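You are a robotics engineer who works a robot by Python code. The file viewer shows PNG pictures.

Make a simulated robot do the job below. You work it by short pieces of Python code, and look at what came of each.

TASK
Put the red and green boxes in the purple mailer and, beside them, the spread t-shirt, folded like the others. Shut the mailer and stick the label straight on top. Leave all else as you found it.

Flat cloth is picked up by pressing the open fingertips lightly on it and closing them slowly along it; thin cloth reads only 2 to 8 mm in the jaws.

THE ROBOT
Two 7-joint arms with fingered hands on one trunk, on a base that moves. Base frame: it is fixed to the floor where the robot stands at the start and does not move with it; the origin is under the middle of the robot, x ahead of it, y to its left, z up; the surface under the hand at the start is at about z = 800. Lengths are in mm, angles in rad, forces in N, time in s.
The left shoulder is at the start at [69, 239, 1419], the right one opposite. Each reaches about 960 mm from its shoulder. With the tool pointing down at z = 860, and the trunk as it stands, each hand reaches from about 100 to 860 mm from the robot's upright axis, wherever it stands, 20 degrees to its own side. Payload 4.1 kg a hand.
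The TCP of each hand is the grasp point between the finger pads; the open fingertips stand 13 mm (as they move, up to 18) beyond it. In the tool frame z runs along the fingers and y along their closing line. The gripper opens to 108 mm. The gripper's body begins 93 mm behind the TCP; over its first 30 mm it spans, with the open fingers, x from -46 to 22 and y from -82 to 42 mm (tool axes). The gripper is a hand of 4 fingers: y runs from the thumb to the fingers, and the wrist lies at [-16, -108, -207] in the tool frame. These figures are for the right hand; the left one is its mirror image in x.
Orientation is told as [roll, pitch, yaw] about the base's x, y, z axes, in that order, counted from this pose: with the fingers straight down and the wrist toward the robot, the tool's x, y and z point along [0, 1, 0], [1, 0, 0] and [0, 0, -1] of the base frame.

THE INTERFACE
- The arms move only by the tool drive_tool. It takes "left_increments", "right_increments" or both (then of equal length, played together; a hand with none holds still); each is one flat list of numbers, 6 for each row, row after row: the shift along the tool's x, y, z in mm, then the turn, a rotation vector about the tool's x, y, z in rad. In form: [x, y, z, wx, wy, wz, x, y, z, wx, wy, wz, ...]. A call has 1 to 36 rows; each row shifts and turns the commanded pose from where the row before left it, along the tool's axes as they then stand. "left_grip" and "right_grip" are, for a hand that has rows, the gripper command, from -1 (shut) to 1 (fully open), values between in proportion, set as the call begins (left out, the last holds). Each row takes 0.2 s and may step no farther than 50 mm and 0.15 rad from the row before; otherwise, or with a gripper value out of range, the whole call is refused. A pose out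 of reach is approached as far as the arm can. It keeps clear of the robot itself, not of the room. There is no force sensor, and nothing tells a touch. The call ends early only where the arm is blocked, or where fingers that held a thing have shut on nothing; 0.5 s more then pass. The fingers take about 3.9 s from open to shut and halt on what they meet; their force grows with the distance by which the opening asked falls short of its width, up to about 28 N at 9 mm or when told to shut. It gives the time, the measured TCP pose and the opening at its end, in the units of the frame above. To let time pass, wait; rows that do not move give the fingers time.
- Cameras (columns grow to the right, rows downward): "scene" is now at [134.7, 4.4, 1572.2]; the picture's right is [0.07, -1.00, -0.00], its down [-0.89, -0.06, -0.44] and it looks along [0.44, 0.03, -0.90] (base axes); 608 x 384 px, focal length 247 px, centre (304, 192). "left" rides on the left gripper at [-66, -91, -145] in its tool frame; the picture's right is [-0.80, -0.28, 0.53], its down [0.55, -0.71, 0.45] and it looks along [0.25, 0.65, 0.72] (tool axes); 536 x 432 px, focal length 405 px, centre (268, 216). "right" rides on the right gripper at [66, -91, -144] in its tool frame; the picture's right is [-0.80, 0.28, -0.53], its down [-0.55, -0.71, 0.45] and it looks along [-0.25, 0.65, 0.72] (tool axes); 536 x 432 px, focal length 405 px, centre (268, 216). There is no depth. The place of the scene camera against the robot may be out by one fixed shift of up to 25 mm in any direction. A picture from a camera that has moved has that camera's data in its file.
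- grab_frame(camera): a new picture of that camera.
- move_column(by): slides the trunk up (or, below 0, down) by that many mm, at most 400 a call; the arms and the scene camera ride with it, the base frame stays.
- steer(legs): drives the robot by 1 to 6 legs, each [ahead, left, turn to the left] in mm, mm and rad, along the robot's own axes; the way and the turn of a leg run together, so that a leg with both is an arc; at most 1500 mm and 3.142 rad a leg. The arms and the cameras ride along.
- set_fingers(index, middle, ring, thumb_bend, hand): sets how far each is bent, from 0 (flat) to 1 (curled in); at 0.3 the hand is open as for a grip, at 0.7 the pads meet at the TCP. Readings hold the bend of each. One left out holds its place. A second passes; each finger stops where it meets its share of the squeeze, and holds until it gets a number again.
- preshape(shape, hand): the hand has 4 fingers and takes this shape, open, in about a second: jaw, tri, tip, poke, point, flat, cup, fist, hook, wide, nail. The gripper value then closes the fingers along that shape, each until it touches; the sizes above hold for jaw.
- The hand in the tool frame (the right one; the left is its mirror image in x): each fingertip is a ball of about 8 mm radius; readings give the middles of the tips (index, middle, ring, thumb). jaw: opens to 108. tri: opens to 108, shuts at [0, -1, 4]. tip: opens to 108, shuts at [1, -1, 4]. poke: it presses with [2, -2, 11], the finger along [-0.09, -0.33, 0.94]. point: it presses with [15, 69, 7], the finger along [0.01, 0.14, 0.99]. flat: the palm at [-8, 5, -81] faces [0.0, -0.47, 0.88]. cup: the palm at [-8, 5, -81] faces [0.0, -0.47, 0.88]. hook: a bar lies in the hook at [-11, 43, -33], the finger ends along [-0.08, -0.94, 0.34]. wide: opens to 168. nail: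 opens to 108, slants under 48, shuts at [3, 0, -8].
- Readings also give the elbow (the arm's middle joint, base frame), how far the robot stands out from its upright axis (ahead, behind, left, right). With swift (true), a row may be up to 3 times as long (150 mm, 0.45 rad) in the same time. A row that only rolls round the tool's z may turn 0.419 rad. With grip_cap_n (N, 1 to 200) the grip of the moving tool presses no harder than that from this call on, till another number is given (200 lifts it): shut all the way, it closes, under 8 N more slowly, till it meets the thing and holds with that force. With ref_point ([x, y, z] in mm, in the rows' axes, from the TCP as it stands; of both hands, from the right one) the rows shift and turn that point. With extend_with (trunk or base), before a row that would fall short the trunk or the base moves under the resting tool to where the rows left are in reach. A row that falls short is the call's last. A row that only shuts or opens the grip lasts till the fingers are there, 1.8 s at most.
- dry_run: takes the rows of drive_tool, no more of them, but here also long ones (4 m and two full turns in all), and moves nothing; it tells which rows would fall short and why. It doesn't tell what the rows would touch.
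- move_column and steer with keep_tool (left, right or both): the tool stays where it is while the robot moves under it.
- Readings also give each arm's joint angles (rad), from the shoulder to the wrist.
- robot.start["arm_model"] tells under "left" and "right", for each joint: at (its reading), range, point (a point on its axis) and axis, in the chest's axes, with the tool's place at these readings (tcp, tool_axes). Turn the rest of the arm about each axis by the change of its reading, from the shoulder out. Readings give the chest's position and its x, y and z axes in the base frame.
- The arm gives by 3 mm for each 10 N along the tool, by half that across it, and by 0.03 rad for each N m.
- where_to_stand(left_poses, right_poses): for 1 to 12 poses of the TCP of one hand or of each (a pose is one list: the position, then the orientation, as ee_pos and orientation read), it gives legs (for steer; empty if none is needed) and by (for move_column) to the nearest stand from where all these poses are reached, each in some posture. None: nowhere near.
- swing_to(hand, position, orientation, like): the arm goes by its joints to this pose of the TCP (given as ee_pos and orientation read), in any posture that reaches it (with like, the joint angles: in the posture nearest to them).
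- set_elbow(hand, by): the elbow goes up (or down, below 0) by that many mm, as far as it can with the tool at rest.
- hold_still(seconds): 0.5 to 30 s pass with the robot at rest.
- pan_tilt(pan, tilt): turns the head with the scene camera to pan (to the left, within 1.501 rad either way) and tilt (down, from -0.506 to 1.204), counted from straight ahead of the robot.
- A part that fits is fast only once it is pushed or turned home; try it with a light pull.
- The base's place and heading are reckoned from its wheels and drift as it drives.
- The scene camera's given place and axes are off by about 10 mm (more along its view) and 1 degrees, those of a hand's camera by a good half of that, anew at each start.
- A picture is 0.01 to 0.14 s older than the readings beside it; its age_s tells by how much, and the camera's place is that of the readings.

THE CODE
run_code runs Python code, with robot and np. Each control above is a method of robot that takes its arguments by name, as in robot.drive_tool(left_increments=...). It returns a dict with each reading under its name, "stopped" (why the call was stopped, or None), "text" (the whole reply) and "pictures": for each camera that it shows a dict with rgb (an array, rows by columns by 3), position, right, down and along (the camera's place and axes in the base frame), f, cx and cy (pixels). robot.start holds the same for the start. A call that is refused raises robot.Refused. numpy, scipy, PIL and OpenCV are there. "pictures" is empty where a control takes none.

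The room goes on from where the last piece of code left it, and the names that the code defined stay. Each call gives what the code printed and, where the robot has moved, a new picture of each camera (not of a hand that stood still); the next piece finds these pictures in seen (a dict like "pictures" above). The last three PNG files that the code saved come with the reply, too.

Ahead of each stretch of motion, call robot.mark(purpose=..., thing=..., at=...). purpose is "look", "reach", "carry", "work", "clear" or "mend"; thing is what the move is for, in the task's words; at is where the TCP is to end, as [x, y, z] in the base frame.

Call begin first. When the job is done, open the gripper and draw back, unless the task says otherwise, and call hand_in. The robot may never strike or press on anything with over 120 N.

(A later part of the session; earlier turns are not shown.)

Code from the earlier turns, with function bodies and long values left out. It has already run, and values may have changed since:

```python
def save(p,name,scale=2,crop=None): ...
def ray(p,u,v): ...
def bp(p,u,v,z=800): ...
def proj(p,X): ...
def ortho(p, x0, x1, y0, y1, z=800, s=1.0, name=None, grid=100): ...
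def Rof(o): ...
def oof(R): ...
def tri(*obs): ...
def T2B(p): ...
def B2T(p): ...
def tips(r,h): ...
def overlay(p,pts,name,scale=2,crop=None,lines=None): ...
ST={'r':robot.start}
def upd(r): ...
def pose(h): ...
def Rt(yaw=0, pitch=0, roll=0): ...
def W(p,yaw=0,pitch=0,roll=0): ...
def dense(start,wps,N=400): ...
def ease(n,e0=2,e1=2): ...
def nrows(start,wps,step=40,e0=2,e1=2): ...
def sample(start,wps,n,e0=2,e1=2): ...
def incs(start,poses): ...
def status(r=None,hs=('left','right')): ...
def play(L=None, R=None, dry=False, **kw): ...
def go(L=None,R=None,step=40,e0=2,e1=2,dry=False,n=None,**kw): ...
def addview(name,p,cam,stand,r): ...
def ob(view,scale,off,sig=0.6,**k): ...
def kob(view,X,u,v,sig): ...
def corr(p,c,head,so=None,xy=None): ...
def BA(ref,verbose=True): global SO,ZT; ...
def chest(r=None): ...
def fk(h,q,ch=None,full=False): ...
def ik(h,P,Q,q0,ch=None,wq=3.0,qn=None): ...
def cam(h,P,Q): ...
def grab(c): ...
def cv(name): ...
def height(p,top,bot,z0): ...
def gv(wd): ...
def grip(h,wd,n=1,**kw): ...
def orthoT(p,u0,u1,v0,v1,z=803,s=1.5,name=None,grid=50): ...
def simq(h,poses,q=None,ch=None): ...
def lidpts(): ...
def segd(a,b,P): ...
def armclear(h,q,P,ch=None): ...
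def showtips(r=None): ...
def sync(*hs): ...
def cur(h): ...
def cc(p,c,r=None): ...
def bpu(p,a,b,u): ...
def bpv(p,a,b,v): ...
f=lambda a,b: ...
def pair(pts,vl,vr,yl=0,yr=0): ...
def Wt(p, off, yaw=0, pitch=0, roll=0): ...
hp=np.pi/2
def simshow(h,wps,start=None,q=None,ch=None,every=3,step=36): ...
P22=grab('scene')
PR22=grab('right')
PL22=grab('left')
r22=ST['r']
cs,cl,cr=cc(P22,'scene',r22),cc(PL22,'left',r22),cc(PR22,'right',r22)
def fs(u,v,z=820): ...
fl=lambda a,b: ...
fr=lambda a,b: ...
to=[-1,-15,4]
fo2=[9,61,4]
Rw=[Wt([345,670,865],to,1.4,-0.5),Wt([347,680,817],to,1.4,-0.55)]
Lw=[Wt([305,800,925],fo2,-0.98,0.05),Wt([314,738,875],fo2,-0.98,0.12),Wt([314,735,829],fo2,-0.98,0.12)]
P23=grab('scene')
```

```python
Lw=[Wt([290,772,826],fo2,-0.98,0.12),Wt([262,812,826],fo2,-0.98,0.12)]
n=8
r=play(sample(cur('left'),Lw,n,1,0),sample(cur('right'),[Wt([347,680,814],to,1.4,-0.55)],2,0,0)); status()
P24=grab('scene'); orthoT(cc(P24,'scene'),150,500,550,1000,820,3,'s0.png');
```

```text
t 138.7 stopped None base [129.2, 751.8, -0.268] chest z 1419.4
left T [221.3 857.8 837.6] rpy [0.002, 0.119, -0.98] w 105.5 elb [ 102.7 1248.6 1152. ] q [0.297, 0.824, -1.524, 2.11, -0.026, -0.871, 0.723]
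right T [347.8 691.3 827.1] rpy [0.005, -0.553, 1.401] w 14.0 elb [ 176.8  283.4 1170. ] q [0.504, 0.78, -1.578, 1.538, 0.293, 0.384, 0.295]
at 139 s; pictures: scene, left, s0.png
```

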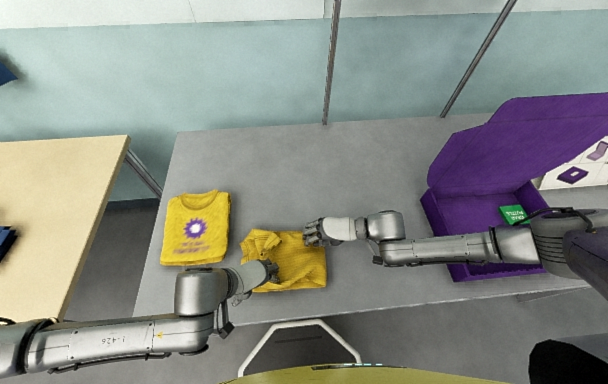

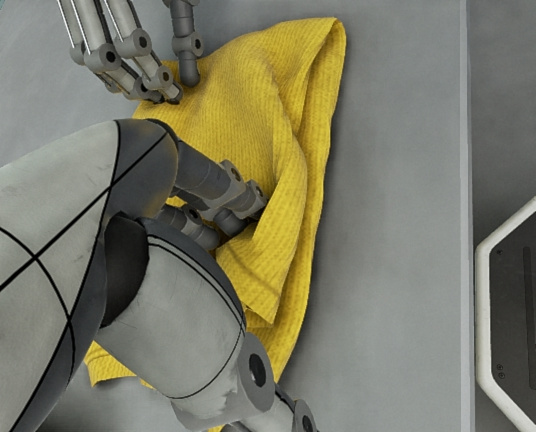

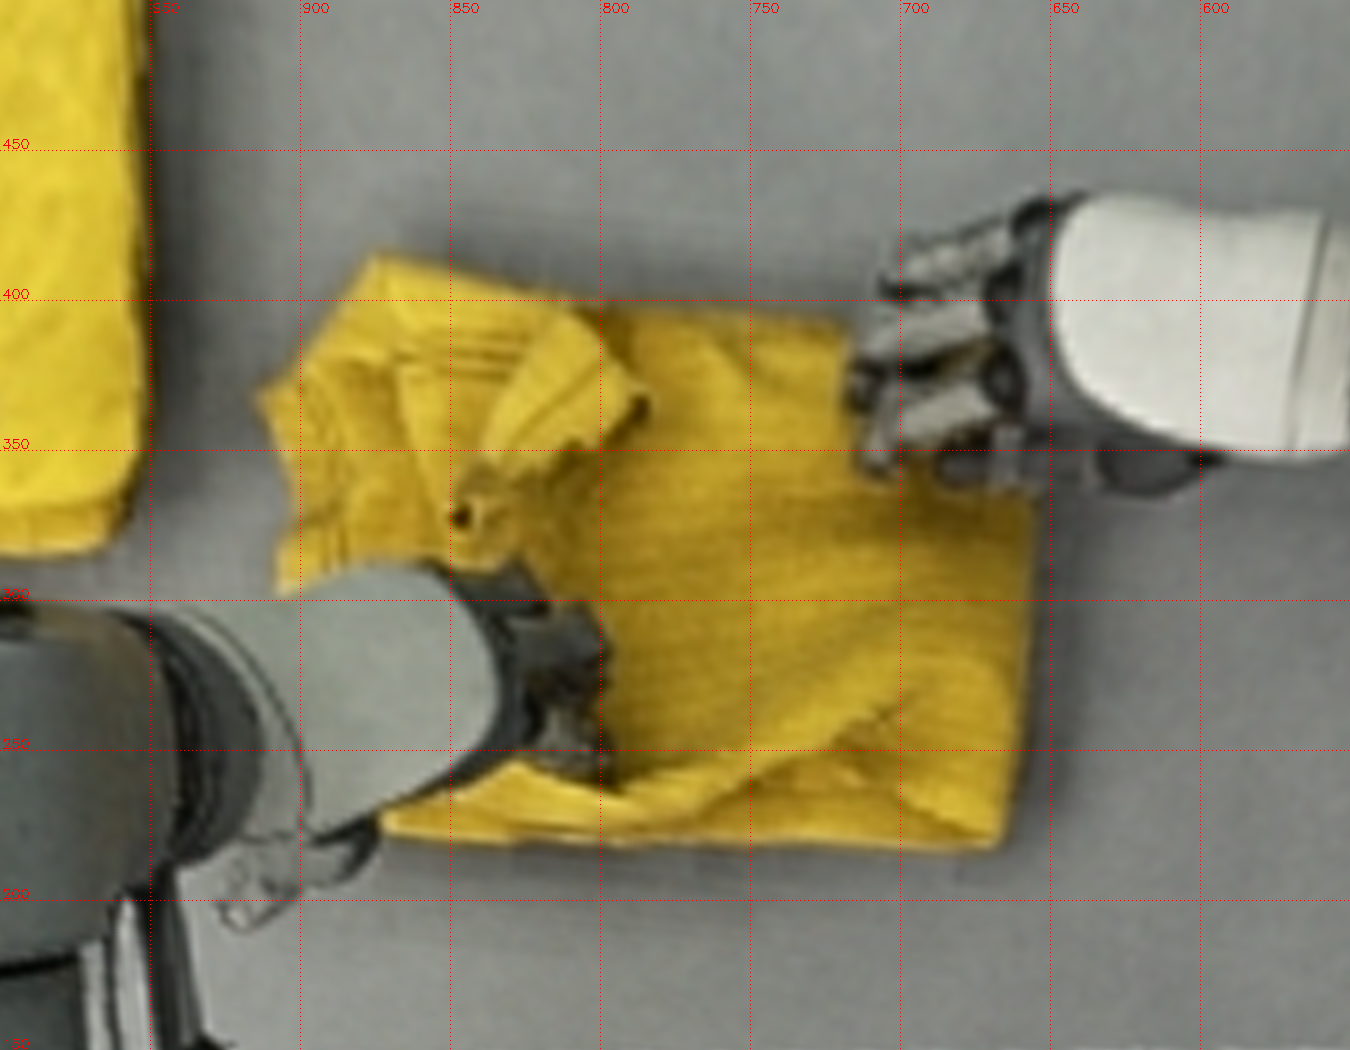

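```python
Lw=[Wt([238,850,826],fo2,-0.98,0.12),Wt([222,885,826],fo2,-0.98,0.12)]
r=go(Lw,None,step=14,e0=0,e1=1)
Lw=[Wt([228,885,865],fo2,-1.05,0.15),Wt([330,800,895],fo2,-1.5,0.22),Wt([356,762,865],fo2,-1.7,0.25),Wt([357,760,828],fo2,-1.7,0.25)]
r=go(Lw,None,step=28,e0=1,e1=3); status()
P25=grab('scene'); orthoT(cc(P25,'scene'),150,500,550,1000,820,3,'s0.png');
PR25=grab('right'); save(PR25,'s1.png',2)
```

```text
t 144.5 stopped None base [129.2, 751.8, -0.268] chest z 1418.6
left T [355.9 819.  847.4] rpy [-0.002, 0.251, -1.699] w 105.5 elb [ 320.5 1151.2 1265. ] q [1.012, 0.651, -1.852, 1.873, 0.867, -0.632, -0.002]
right T [347.6 691.  826.1] rpy [0.005, -0.553, 1.401] w 11.9 elb [ 176.1  282.2 1169. ] q [0.501, 0.782, -1.576, 1.543, 0.291, 0.38, 0.293]
at 144 s; pictures: scene, left, s0.png, s1.png
```

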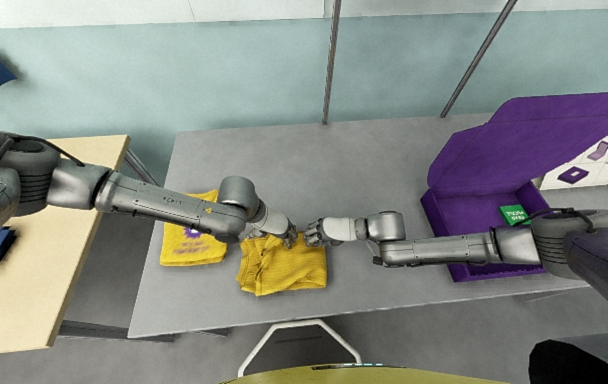

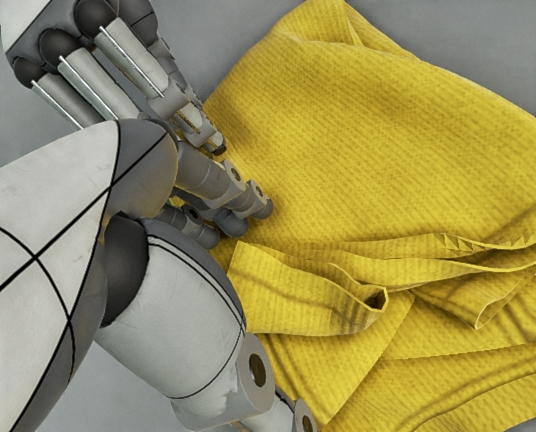

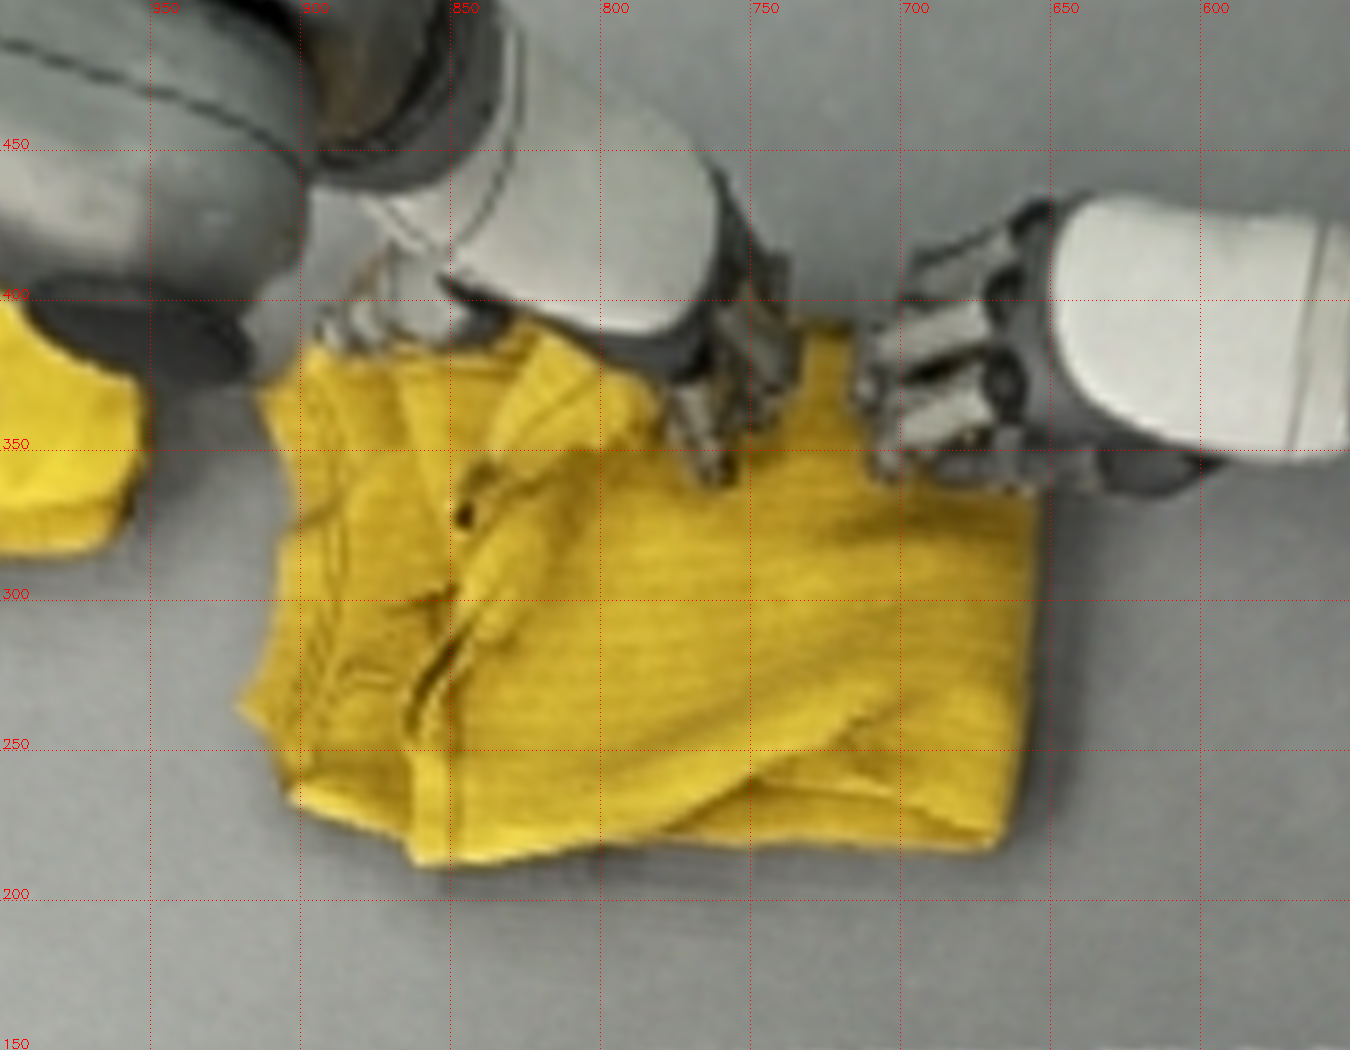

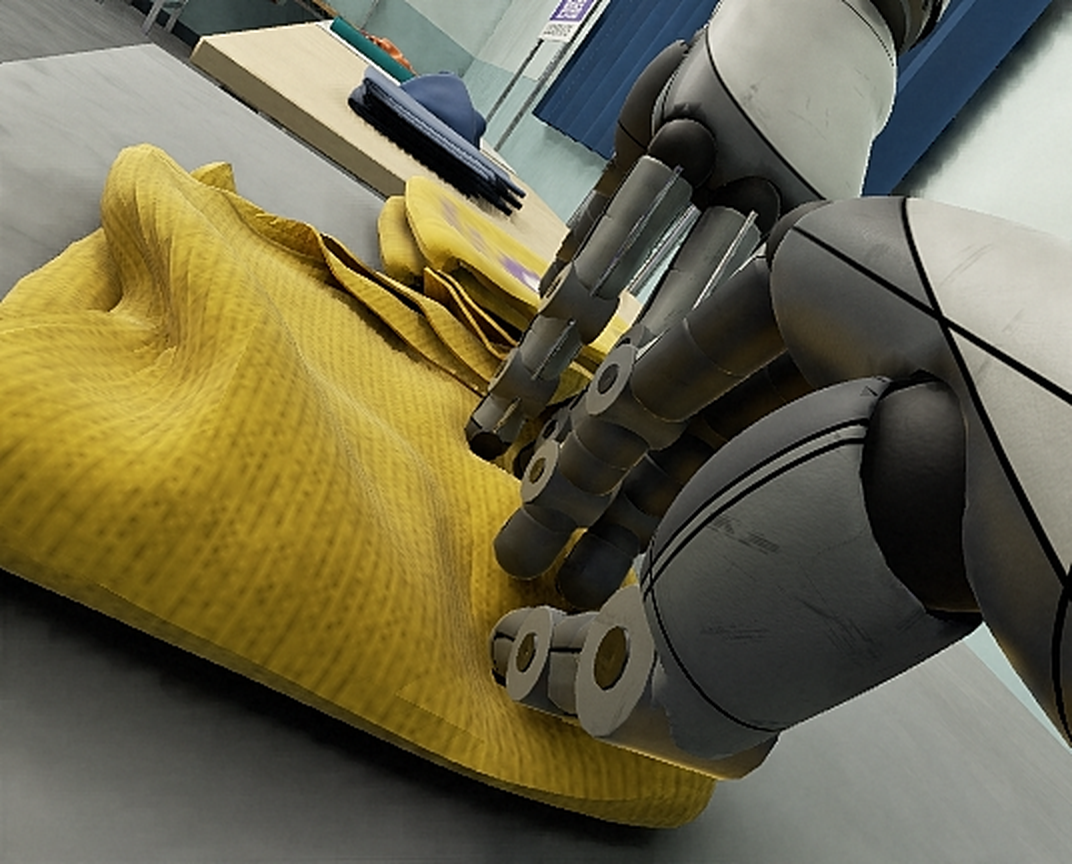

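```python
Lw=[Wt([354,800,825],fo2,-1.65,0.25),Wt([350,845,825],fo2,-1.62,0.25),Wt([350,888,826],fo2,-1.6,0.27)]
r=go(Lw,None,step=14,e0=1,e1=1)
Lw=[Wt([345,895,865],fo2,-1.5,0.2),Wt([300,925,935],fo2,-1.1,-0.05)]
r=go(Lw,None,step=28,e0=1,e1=2); status()
P26=grab('scene'); orthoT(cc(P26,'scene'),150,500,550,1000,820,3,'s0.png');
PR26=grab('right'); save(PR26,'s1.png',2)
```

```text
t 149.1 stopped None base [129.2, 751.8, -0.268] chest z 1418.6
left T [264.2 976.2 936.6] rpy [-0.004, -0.051, -1.095] w 105.5 elb [  73.7 1349.6 1296. ] q [0.295, 1.292, -1.358, 2.3, 0.209, -0.426, 0.485]
right T [347.4 691.6 826.3] rpy [0.005, -0.552, 1.401] w 11.9 elb [ 176.8  283.4 1169. ] q [0.503, 0.78, -1.578, 1.539, 0.293, 0.384, 0.295]
at 149 s; pictures: scene, left, s0.png, s1.png
```

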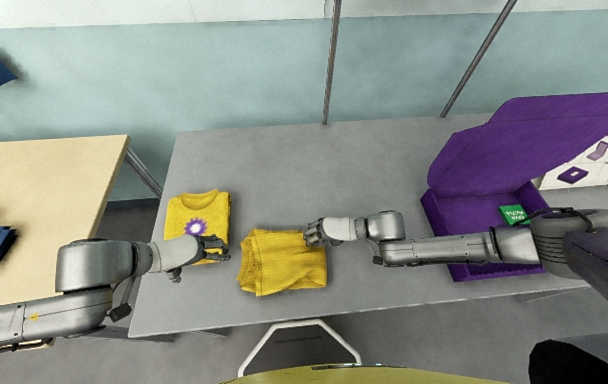

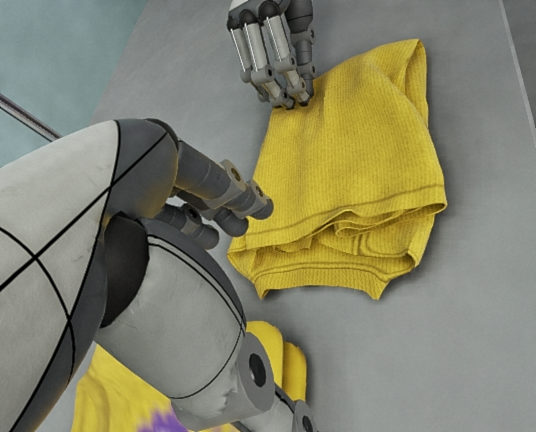

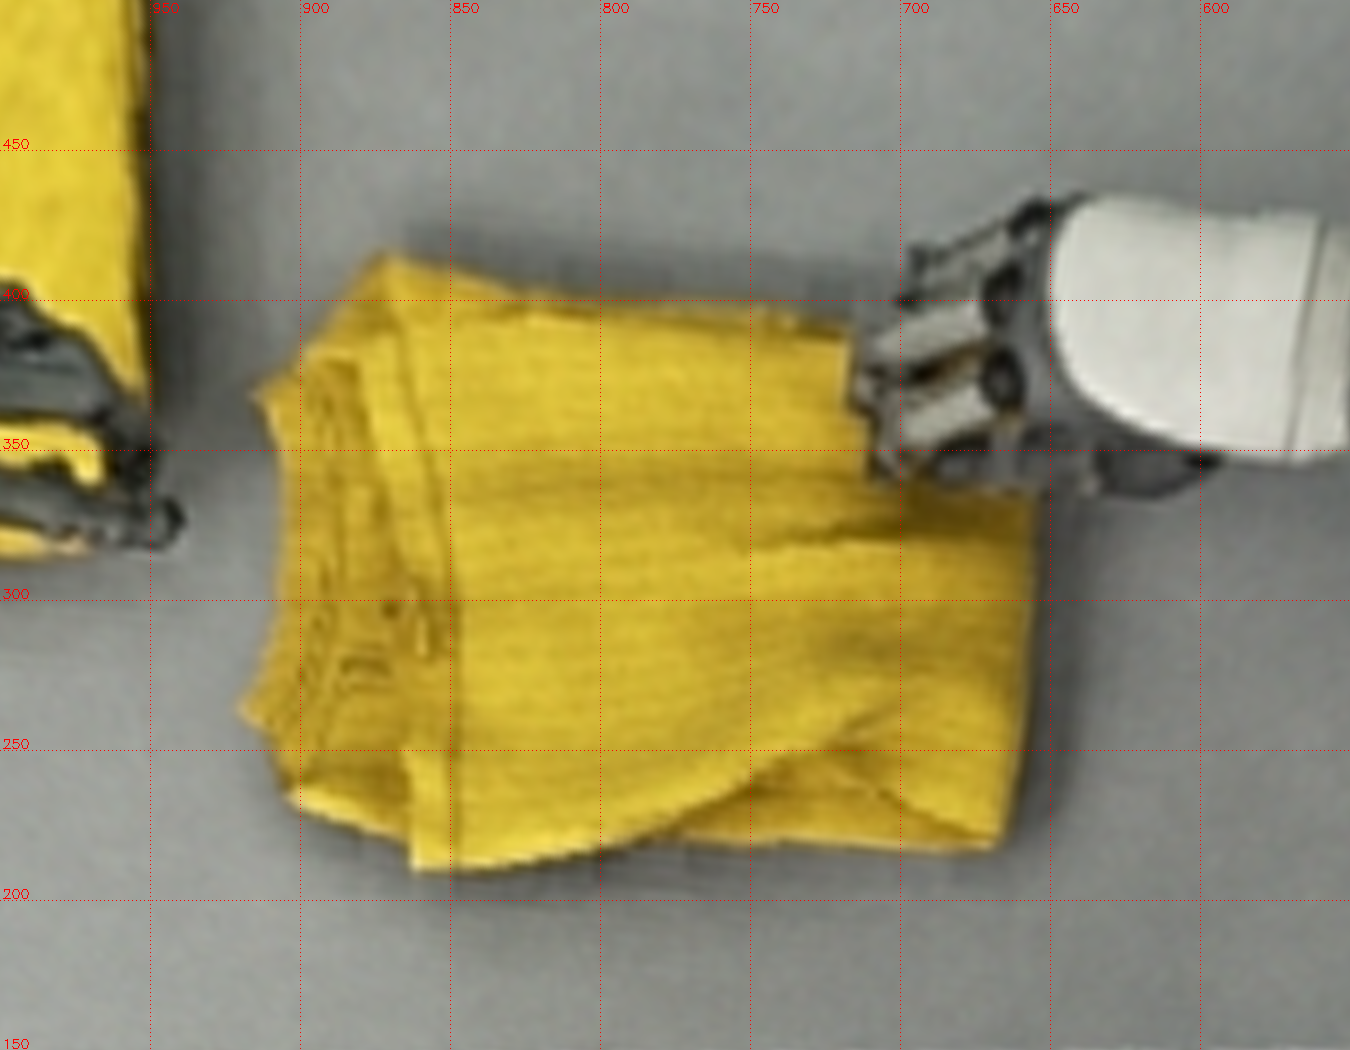

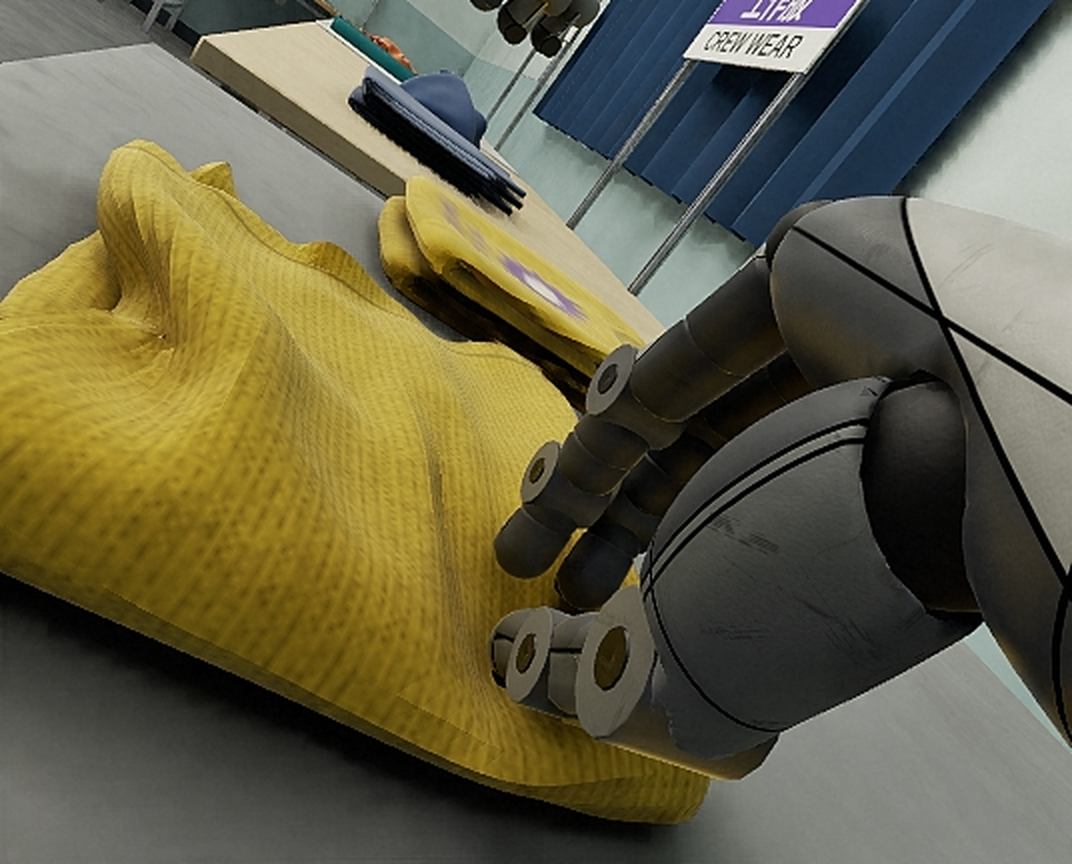

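```python
GR=W([249.5,674.5,815],-hp+0.4,0.1); GL=W([365.5,670.5,815],-hp-0.4,0.1)
def up(w,dz,du=0,dv=0): return (w[0]+T2B([du,dv,dz]),w[1])
Rw=[Wt([345,676,850],to,1.35,-0.45),W([290,630,900],0.3,-0.1),W([252,655,890],-0.8,0.05),up(GR,45)]
Lw=[W([340,860,935],-1.5,0.05),W([368,720,905],-1.9,0.1),up(GL,45)]
n=nrows(cur('right'),Rw,40); print(n)
rr=go(Lw+[GL],Rw+[GR],step=40,dry=True)
qr=simshow('right',Rw+[GR],every=4,step=40); ql=simshow('left',Lw+[GL],every=4,step=40)
```

```text
23
every row is in reach
left fingertips at the last pose, as now bent (base frame): [[488.0, 508.0, 805.0], [502.0, 495.0, 804.0], [516.0, 484.0, 809.0], [575.0, 593.0, 819.0]]
right fingertips at the last pose, as now bent (base frame): [[429.0, 576.0, 811.0], [412.0, 570.0, 811.0], [394.0, 574.0, 815.0], [419.0, 597.0, 815.0]]
r [347.5 689.7 840.8] e 0.0 q [0.5, 0.81, -1.55, 1.62, 0.29, 0.29, 0.31] elb [ 174.5  274.7 1177.9] wr [326.6 494.2 968. ]
r [330.4 666.2 885.4] e 0.0 q [0.13, 0.82, -1.13, 1.99, 0.09, -0.34, 0.49] elb [  55.9  257.1 1143. ] wr [ 253.9  514.1 1046.3]
r [298.3 634.7 899.2] e 0.0 q [-0.17, 0.63, -0.92, 2.16, -0.23, -0.86, 0.71] elb [ -51.8  313.1 1096.8] wr [ 184.2  552.9 1086.6]
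r [276.4 631.1 899.1] e 0.0 q [-0.31, 0.34, -0.85, 2.14, -0.53, -1.21, 0.92] elb [-110.6  416.4 1062.8] wr [ 156.2  615.5 1099.5]
r [257.  645.3 894.1] e 0.0 q [-0.39, 0.05, -0.81, 2.01, -0.8, -1.44, 1.19] elb [-133.8  528.1 1055.8] wr [ 157.7  683.5 1102.8]
r [249.8 671.4 873.3] e 0.0 q [-0.4, -0.21, -0.71, 1.81, -0.95, -1.61, 1.53] elb [-119.   623.6 1066.6] wr [ 191.4  742.1 1088.8]
r [249.5 674.5 815. ] e 0.0 q [-0.38, -0.23, -0.65, 1.62, -0.92, -1.53, 1.72] elb [-108.2  628.2 1064.9] wr [ 200.7  748.4 1031.8]
l [273.7 965.1 935.9] e 0.0 q [0.39, 1.26, -1.42, 2.29, 0.28, -0.45, 0.44] elb [  96.7 1344.7 1292.2] wr [ 239.3 1077.6 1138.4]
l [345.1 840.6 934. ] e 0.0 q [0.97, 0.9, -1.73, 2.12, 0.81, -0.55, 0.1] elb [ 282.6 1232.9 1300.9] wr [ 359.6  937.2 1146.8]
l [367.7 689.2 887. ] e 0.0 q [1.2, 0.41, -1.84, 1.72, 1.31, -0.52, -0.36] elb [ 367.  1047.4 1293.7] wr [ 413.7  764.8 1103.7]
l [365.5 670.5 815. ] e 0.0 q [1.1, 0.27, -1.87, 1.48, 1.43, -0.48, -0.58] elb [ 348.7 1005.7 1245.5] wr [ 414.3  744.4 1031.7]
at 149 s; pictures: scene
```

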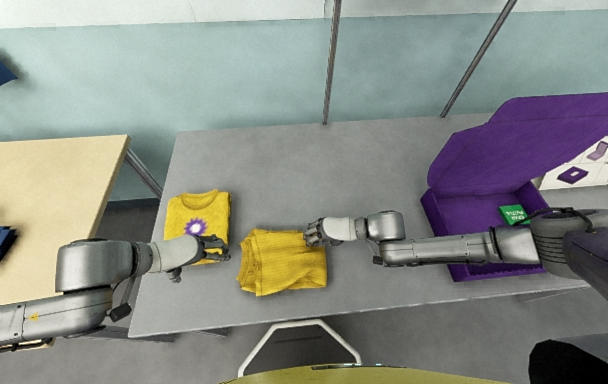

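```python
robot.mark(purpose="reach",thing="folded t-shirt",at=GR[0].tolist())
r=go(Lw,Rw,step=40,e0=2,e1=2,left_grip=gv(34),right_grip=gv(34)); status(); showtips()
P27=grab('scene'); orthoT(cc(P27,'scene'),150,500,550,1000,820,3,'s0.png');
```

```text
t 154.1 stopped None base [129.2, 751.8, -0.268] chest z 1419.0
left T [365.8 671.  859.8] rpy [0.0, 0.1, -1.966] w 33.1 elb [ 374.2 1006.3 1298. ] q [1.246, 0.311, -1.957, 1.635, 1.37, -0.403, -0.377]
right T [249.3 675.3 860.4] rpy [-0.003, 0.099, -1.172] w 34.9 elb [ -71.9  556.  1043. ] q [-0.232, -0.038, -0.876, 1.794, -0.717, -1.852, 1.843]
left tips [[349.3, 651.2, 853.2], [365.6, 646.3, 853.3], [380.6, 637.8, 857.7], [378.3, 694.1, 859.2]] tool [[-7.6, 25.1, 4.1], [9.3, 23.4, 4.2], [26.4, 25.0, -0.4], [2.6, -26.0, 3.2]]
right tips [[265.5, 657.1, 854.1], [249.0, 649.1, 854.3], [233.0, 641.8, 858.5], [237.9, 697.4, 860.1]] tool [[7.9, 23.5, 4.0], [-10.5, 24.5, 3.7], [-28.0, 24.6, -0.4], [-1.9, -24.7, 2.8]]
at 154 s; pictures: scene, right, left, s0.png
```

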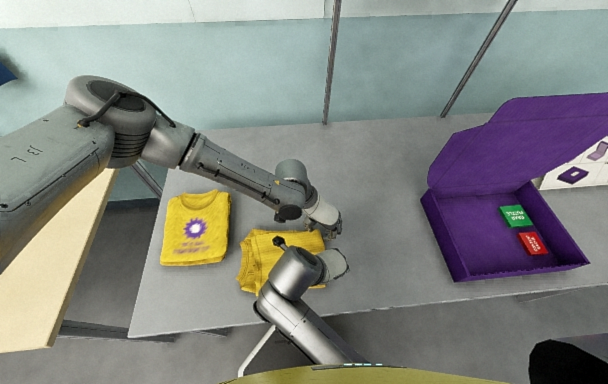

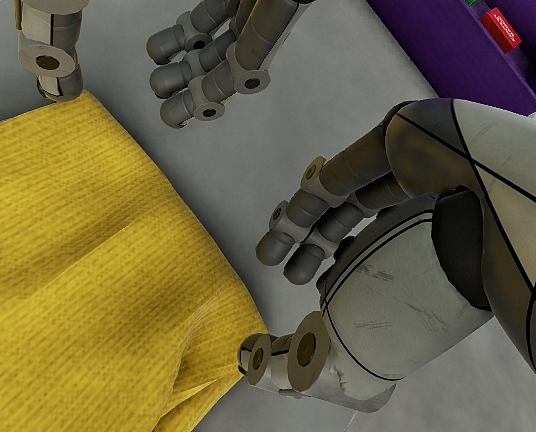

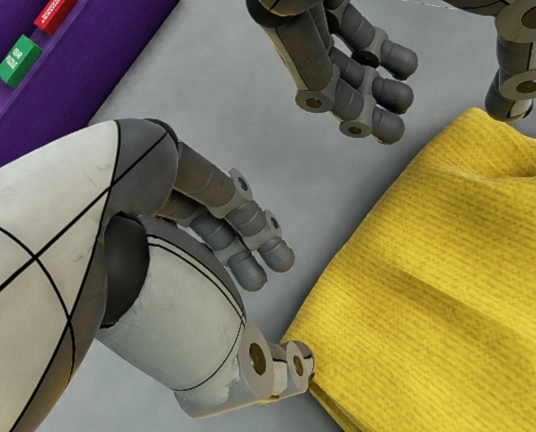

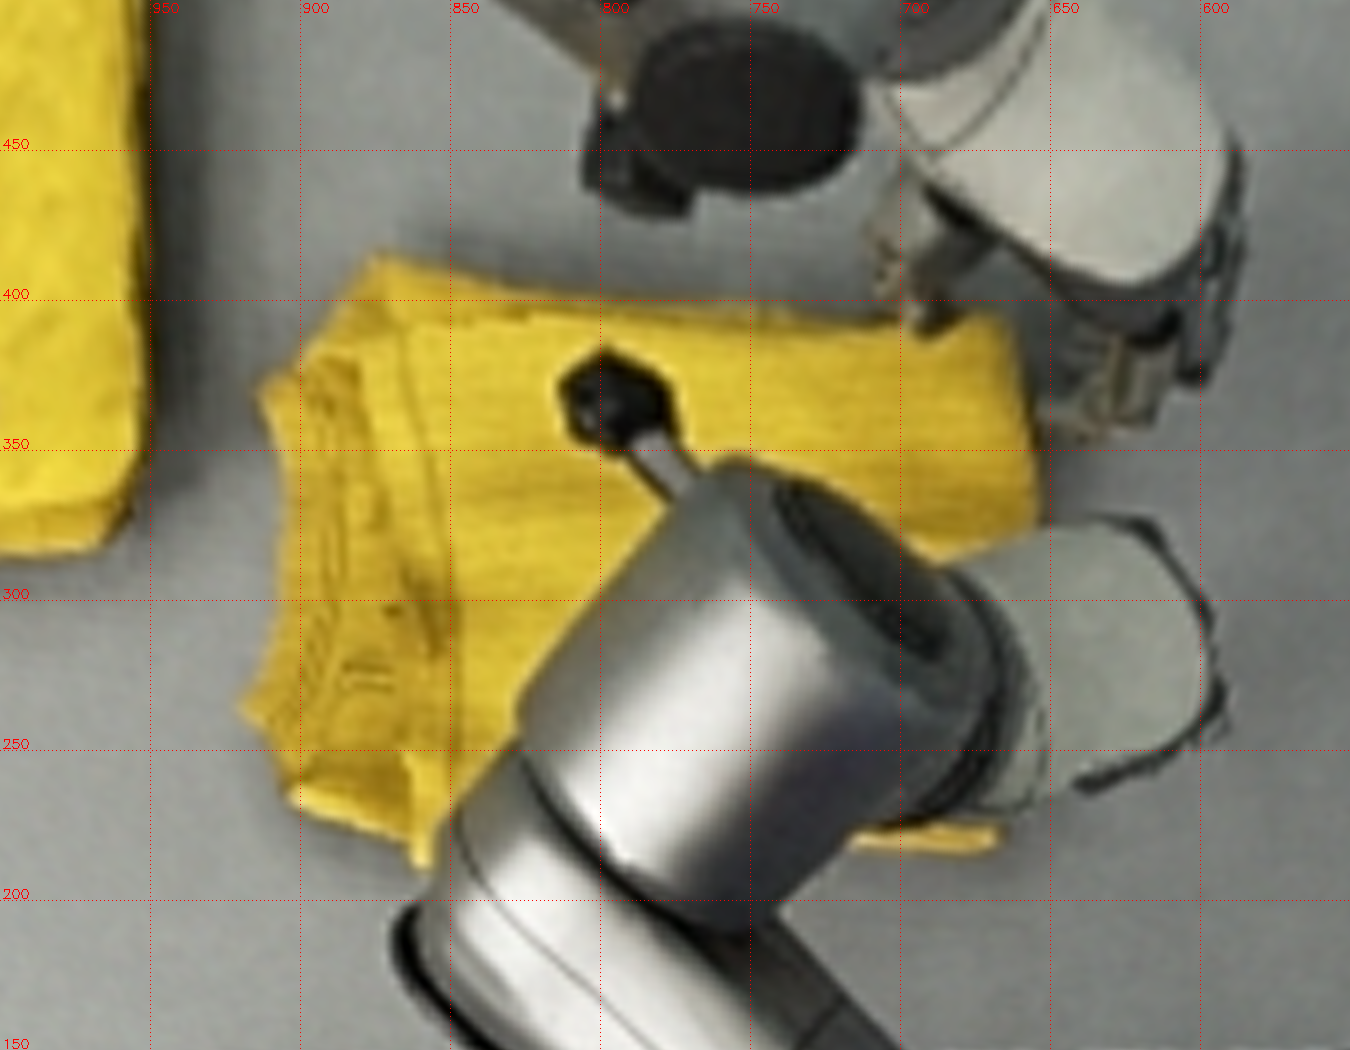

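```python
GR=W([253,671,815],-hp+0.4,0.1); GL=W([365,668,815],-hp-0.4,0.1)
r=go([up(GL,25),GL],[up(GR,25),GR],step=14,e0=1,e1=2,left_grip=gv(40),right_grip=gv(40)); status(); showtips()
```

```text
t 155.4 stopped None base [129.2, 751.8, -0.268] chest z 1418.9
left T [365.8 668.  816.5] rpy [0.0, 0.101, -1.966] w 38.5 elb [ 361.   990.2 1268. ] q [1.18, 0.244, -1.974, 1.499, 1.443, -0.382, -0.496]
right T [252.3 671.4 815.7] rpy [-0.002, 0.099, -1.17] w 40.0 elb [ -57.8  535.  1039. ] q [-0.192, 0.016, -0.899, 1.684, -0.632, -1.778, 1.96]
left tips [[347.7, 645.6, 809.6], [365.1, 639.7, 810.4], [379.6, 631.7, 812.9], [378.4, 694.2, 816.3]] tool [[-8.1, 28.2, 4.1], [10.2, 26.8, 3.4], [26.7, 28.4, 0.7], [1.5, -28.9, 3.1]]
right tips [[270.1, 649.8, 809.3], [253.7, 643.2, 809.5], [237.3, 635.4, 812.1], [239.9, 697.0, 815.8]] tool [[8.0, 27.4, 3.7], [-9.7, 27.0, 3.6], [-27.8, 27.6, 0.9], [-1.4, -28.3, 2.7]]
at 155 s; pictures: scene, right, left
```

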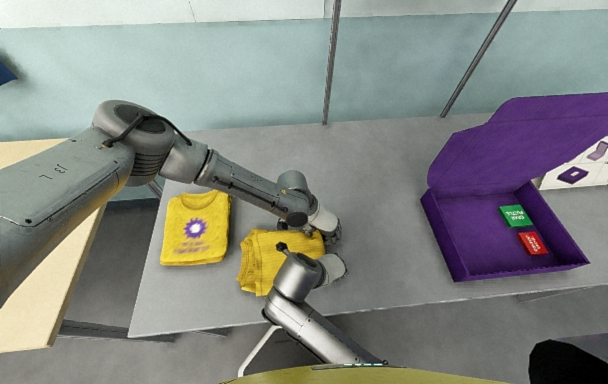

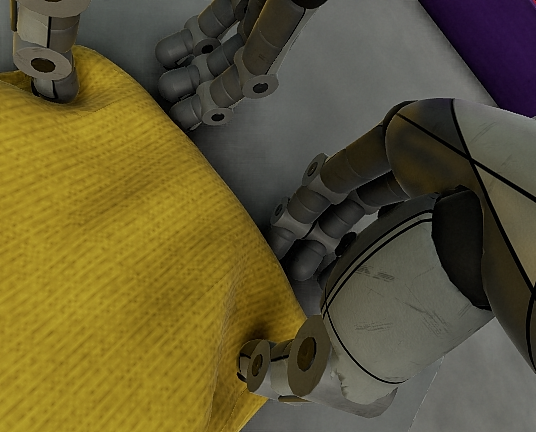

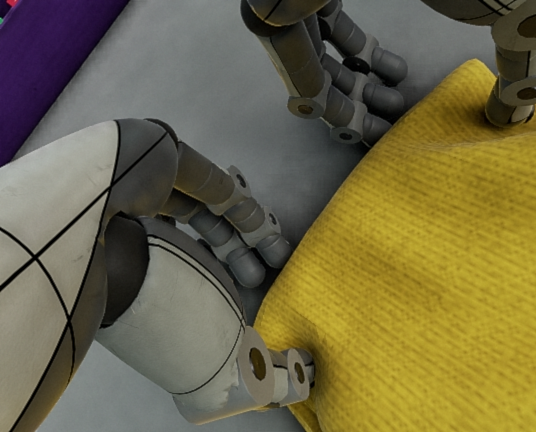

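```python
GR2=W([247,673,814],-hp+0.4,0.1); GL2=W([371,670,814],-hp-0.4,0.1)
r=go([GL2],[GR2],n=8,e0=0,e1=0,left_grip=-1,right_grip=-1); status(); showtips()
r=grip(['left','right'],0); status(); showtips()
```

```text
t 160.9 stopped None base [129.2, 751.8, -0.268] chest z 1418.7
left T [369.  668.4 816.4] rpy [-0.002, 0.1, -1.964] w 0.0 elb [ 362.7  987.5 1270. ] q [1.189, 0.239, -1.979, 1.485, 1.491, -0.375, -0.529]
right T [248.7 672.8 816.4] rpy [0.002, 0.099, -1.172] w 0.0 elb [ -62.2  535.8 1039. ] q [-0.201, 0.014, -0.902, 1.688, -0.641, -1.777, 1.965]
left tips [[358.5, 671.1, 812.6], [376.5, 664.2, 811.5], [394.0, 657.3, 815.9], [374.5, 682.7, 814.4]] tool [[-10.7, 1.9, 3.6], [8.6, 1.5, 4.8], [27.4, 0.7, 0.4], [-0.4, -15.0, 3.5]]
right tips [[258.9, 671.9, 811.1], [240.4, 666.1, 810.5], [223.6, 663.1, 816.8], [243.8, 684.7, 813.3]] tool [[9.1, 5.3, 4.8], [-10.2, 3.6, 5.6], [-26.9, -0.8, -0.4], [0.1, -12.5, 4.4]]
t 161.6 stopped None base [129.2, 751.8, -0.268] chest z 1418.7
left T [369.  668.4 816.4] rpy [-0.002, 0.1, -1.964] w 0.0 elb [ 362.7  987.5 1270. ] q [1.189, 0.239, -1.979, 1.487, 1.489, -0.375, -0.529]
right T [248.7 672.8 816.4] rpy [0.002, 0.099, -1.172] w 0.0 elb [ -62.2  535.8 1039. ] q [-0.201, 0.014, -0.902, 1.688, -0.641, -1.777, 1.965]
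left tips [[358.5, 671.1, 812.6], [376.5, 664.2, 811.5], [394.0, 657.3, 815.9], [374.5, 682.7, 814.4]] tool [[-10.7, 1.9, 3.6], [8.6, 1.5, 4.8], [27.4, 0.7, 0.4], [-0.4, -15.0, 3.5]]
right tips [[258.9, 671.9, 811.1], [240.4, 666.1, 810.5], [223.6, 663.1, 816.8], [243.8, 684.7, 813.3]] tool [[9.1, 5.3, 4.8], [-10.2, 3.6, 5.6], [-26.9, -0.8, -0.4], [0.1, -12.5, 4.4]]
at 162 s; pictures: scene, right, left
```

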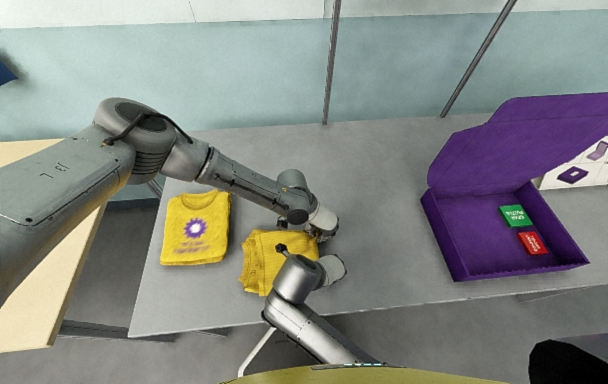

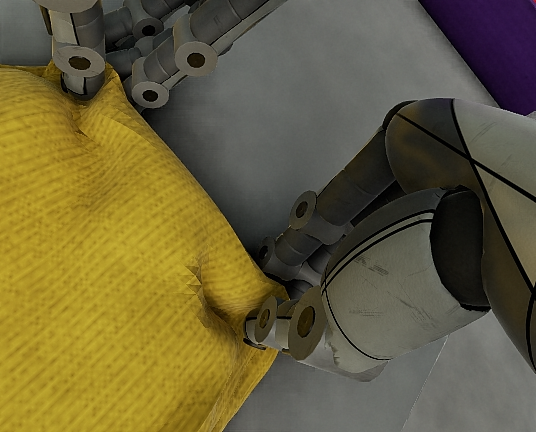

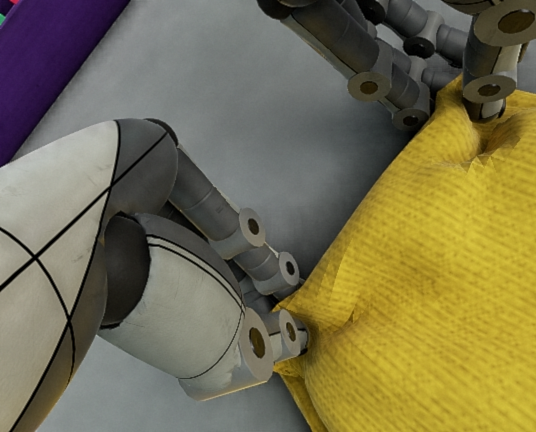

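```python
M0=W([309,671.5,814],-hp,0)
def rel(M,w): return (M[1].T@(w[0]-M[0]),M[1].T@w[1])
def app(M,x): return (M[0]+M[1]@x[0],M[1]@x[1])
XL,XR=rel(M0,GL2),rel(M0,GR2)
MC={'M':M0}
def gopair(wps,step=25,e0=2,e1=2,dry=False,**kw):
    n=nrows(MC['M'],wps,step,e0,e1); Ms=sample(MC['M'],wps,n,e0,e1)
    r=play([app(M,XL) for M in Ms],[app(M,XR) for M in Ms],dry=dry,**kw)
    if not dry: MC['M']=Ms[-1]
    return r
full=[W([311,685,865],-hp,0),W([325,712,950],-1.5,0),W([370,720,1075],-1.2,-0.05),W([405,705,1145],-0.5,-0.3),W([415,700,1150],0,-0.45)]
rr=gopair(full,dry=True)
robot.mark(purpose="carry",thing="folded t-shirt",at=T2B([250,100,885]).tolist())
if 'every row is in reach' in rr['text']:
    r=gopair(full[:2],step=20,e1=1); status()
```

```text
right hand would fall short: row 7, 8, 9, 10, 11, 12 (row 7: the arm would meet the robot's body; short by 22.0 mm and 0.017 rad; another posture of the arm reaches the last pose; with extend_with the robot looks for a place from which the rows are in reach)
left fingertips at the last pose, as now bent (base frame): [[602.0, 615.0, 1146.0], [612.0, 631.0, 1148.0], [620.0, 646.0, 1155.0], [595.0, 633.0, 1143.0]]
right fingertips at the last pose, as now bent (base frame): [[574.0, 513.0, 1145.0], [576.0, 495.0, 1147.0], [571.0, 478.0, 1154.0], [558.0, 502.0, 1142.0]]
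at 162 s; pictures: scene
```

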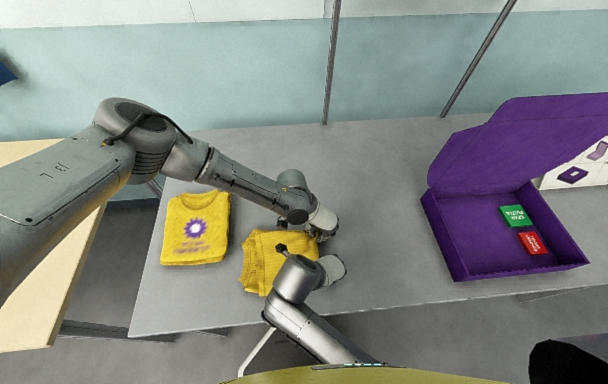

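```python
full=[W([316,664,865],-hp+0.04,0),W([352,630,950],-1.35,0),W([405,600,1070],-0.95,-0.08),W([428,595,1140],-0.4,-0.28),W([432,595,1150],0,-0.45)]
rr=gopair(full,dry=True)
if 'every row is in reach' in rr['text']:
    r=gopair(full[:2],step=20,e1=1); status()
```

```text
right hand would fall short: row 23, 24, 25 (row 23: the arm would meet the robot's body; short by 3.0 mm and 0.035 rad; another posture of the arm reaches the last pose; with extend_with the robot looks for a place from which the rows are in reach)
left fingertips at the last pose, as now bent (base frame): [[591.0, 509.0, 1146.0], [601.0, 525.0, 1148.0], [609.0, 540.0, 1156.0], [584.0, 528.0, 1144.0]]
right fingertips at the last pose, as now bent (base frame): [[563.0, 408.0, 1145.0], [564.0, 389.0, 1147.0], [560.0, 372.0, 1154.0], [546.0, 397.0, 1142.0]]
at 162 s; pictures: scene
```

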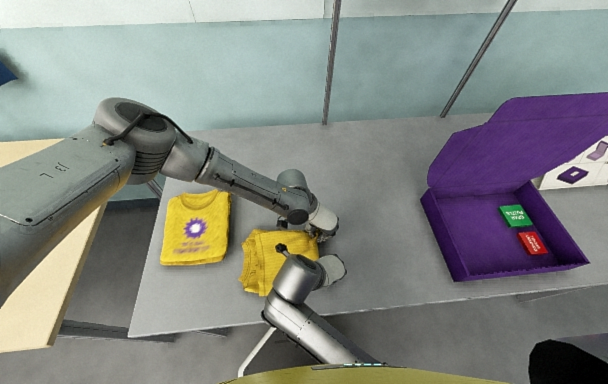

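```python
full=[W([316,664,865],-hp+0.04,0),W([352,632,950],-1.35,0),W([420,625,1070],-0.95,-0.08),W([470,670,1138],-0.4,-0.25),W([482,720,1150],0,-0.4)]
rr=gopair(full,dry=True)
if 'every row is in reach' in rr['text']:
    r=gopair(full[:2],step=20,e1=1); status()
```

```text
every row is in reach
left fingertips at the last pose, as now bent (base frame): [[671.0, 616.0, 1146.0], [682.0, 632.0, 1148.0], [691.0, 647.0, 1155.0], [664.0, 635.0, 1144.0]]
right fingertips at the last pose, as now bent (base frame): [[644.0, 515.0, 1145.0], [646.0, 496.0, 1146.0], [642.0, 480.0, 1154.0], [628.0, 504.0, 1142.0]]
t 163.9 stopped None base [129.2, 751.8, -0.268] chest z 1419.7
left T [411.6 643.5 950. ] rpy [0.002, 0.098, -1.753] w 0.0 elb [ 388.5 1014.4 1350. ] q [1.358, 0.374, -1.85, 1.721, 1.281, -0.475, -0.042]
right T [292.1 620.1 949.5] rpy [0.004, 0.101, -0.95] w 0.0 elb [ -20.6  494.4 1037. ] q [-0.094, 0.117, -0.843, 2.112, -0.583, -2.005, 1.536]
at 164 s; pictures: scene, right, left
```

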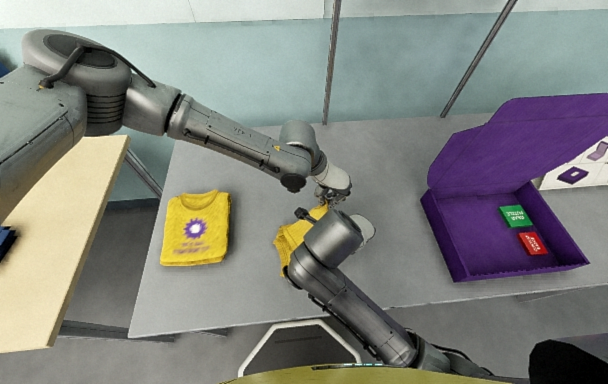

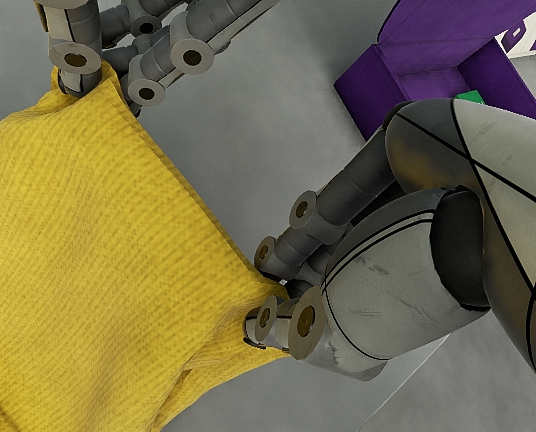

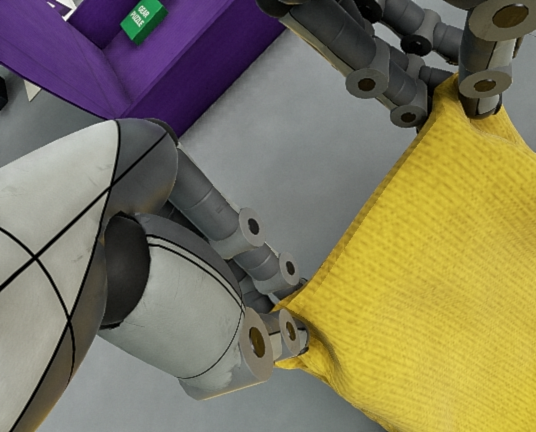

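```python
rr=gopair(full[2:],step=26,e0=1,dry=True)
if 'every row is in reach' in rr['text']:
    r=gopair(full[2:],step=26,e0=1,e1=3); status()
    P28=grab('scene'); save(P28,'s0.png',5,(200,40,440,300))
```

```text
every row is in reach
left fingertips at the last pose, as now bent (base frame): [[671.0, 617.0, 1146.0], [682.0, 632.0, 1148.0], [690.0, 647.0, 1155.0], [664.0, 635.0, 1144.0]]
right fingertips at the last pose, as now bent (base frame): [[644.0, 516.0, 1144.0], [645.0, 496.0, 1146.0], [641.0, 480.0, 1153.0], [627.0, 504.0, 1142.0]]
t 168.5 stopped None base [129.2, 751.8, -0.268] chest z 1419.1
left T [ 483.4  782.6 1150.9] rpy [0.154, -0.269, -0.412] w 0.0 elb [ 330.7 1170.6 1312. ] q [1.08, 0.742, -1.456, 2.304, 0.173, -1.487, 1.421]
right T [ 480.9  659.4 1148.7] rpy [-0.154, -0.267, 0.41] w 0.0 elb [ 154.5  457.8 1072. ] q [0.339, 0.222, -0.576, 2.32, -0.047, -1.627, 0.318]
at 169 s; pictures: scene, right, left, s0.png
```

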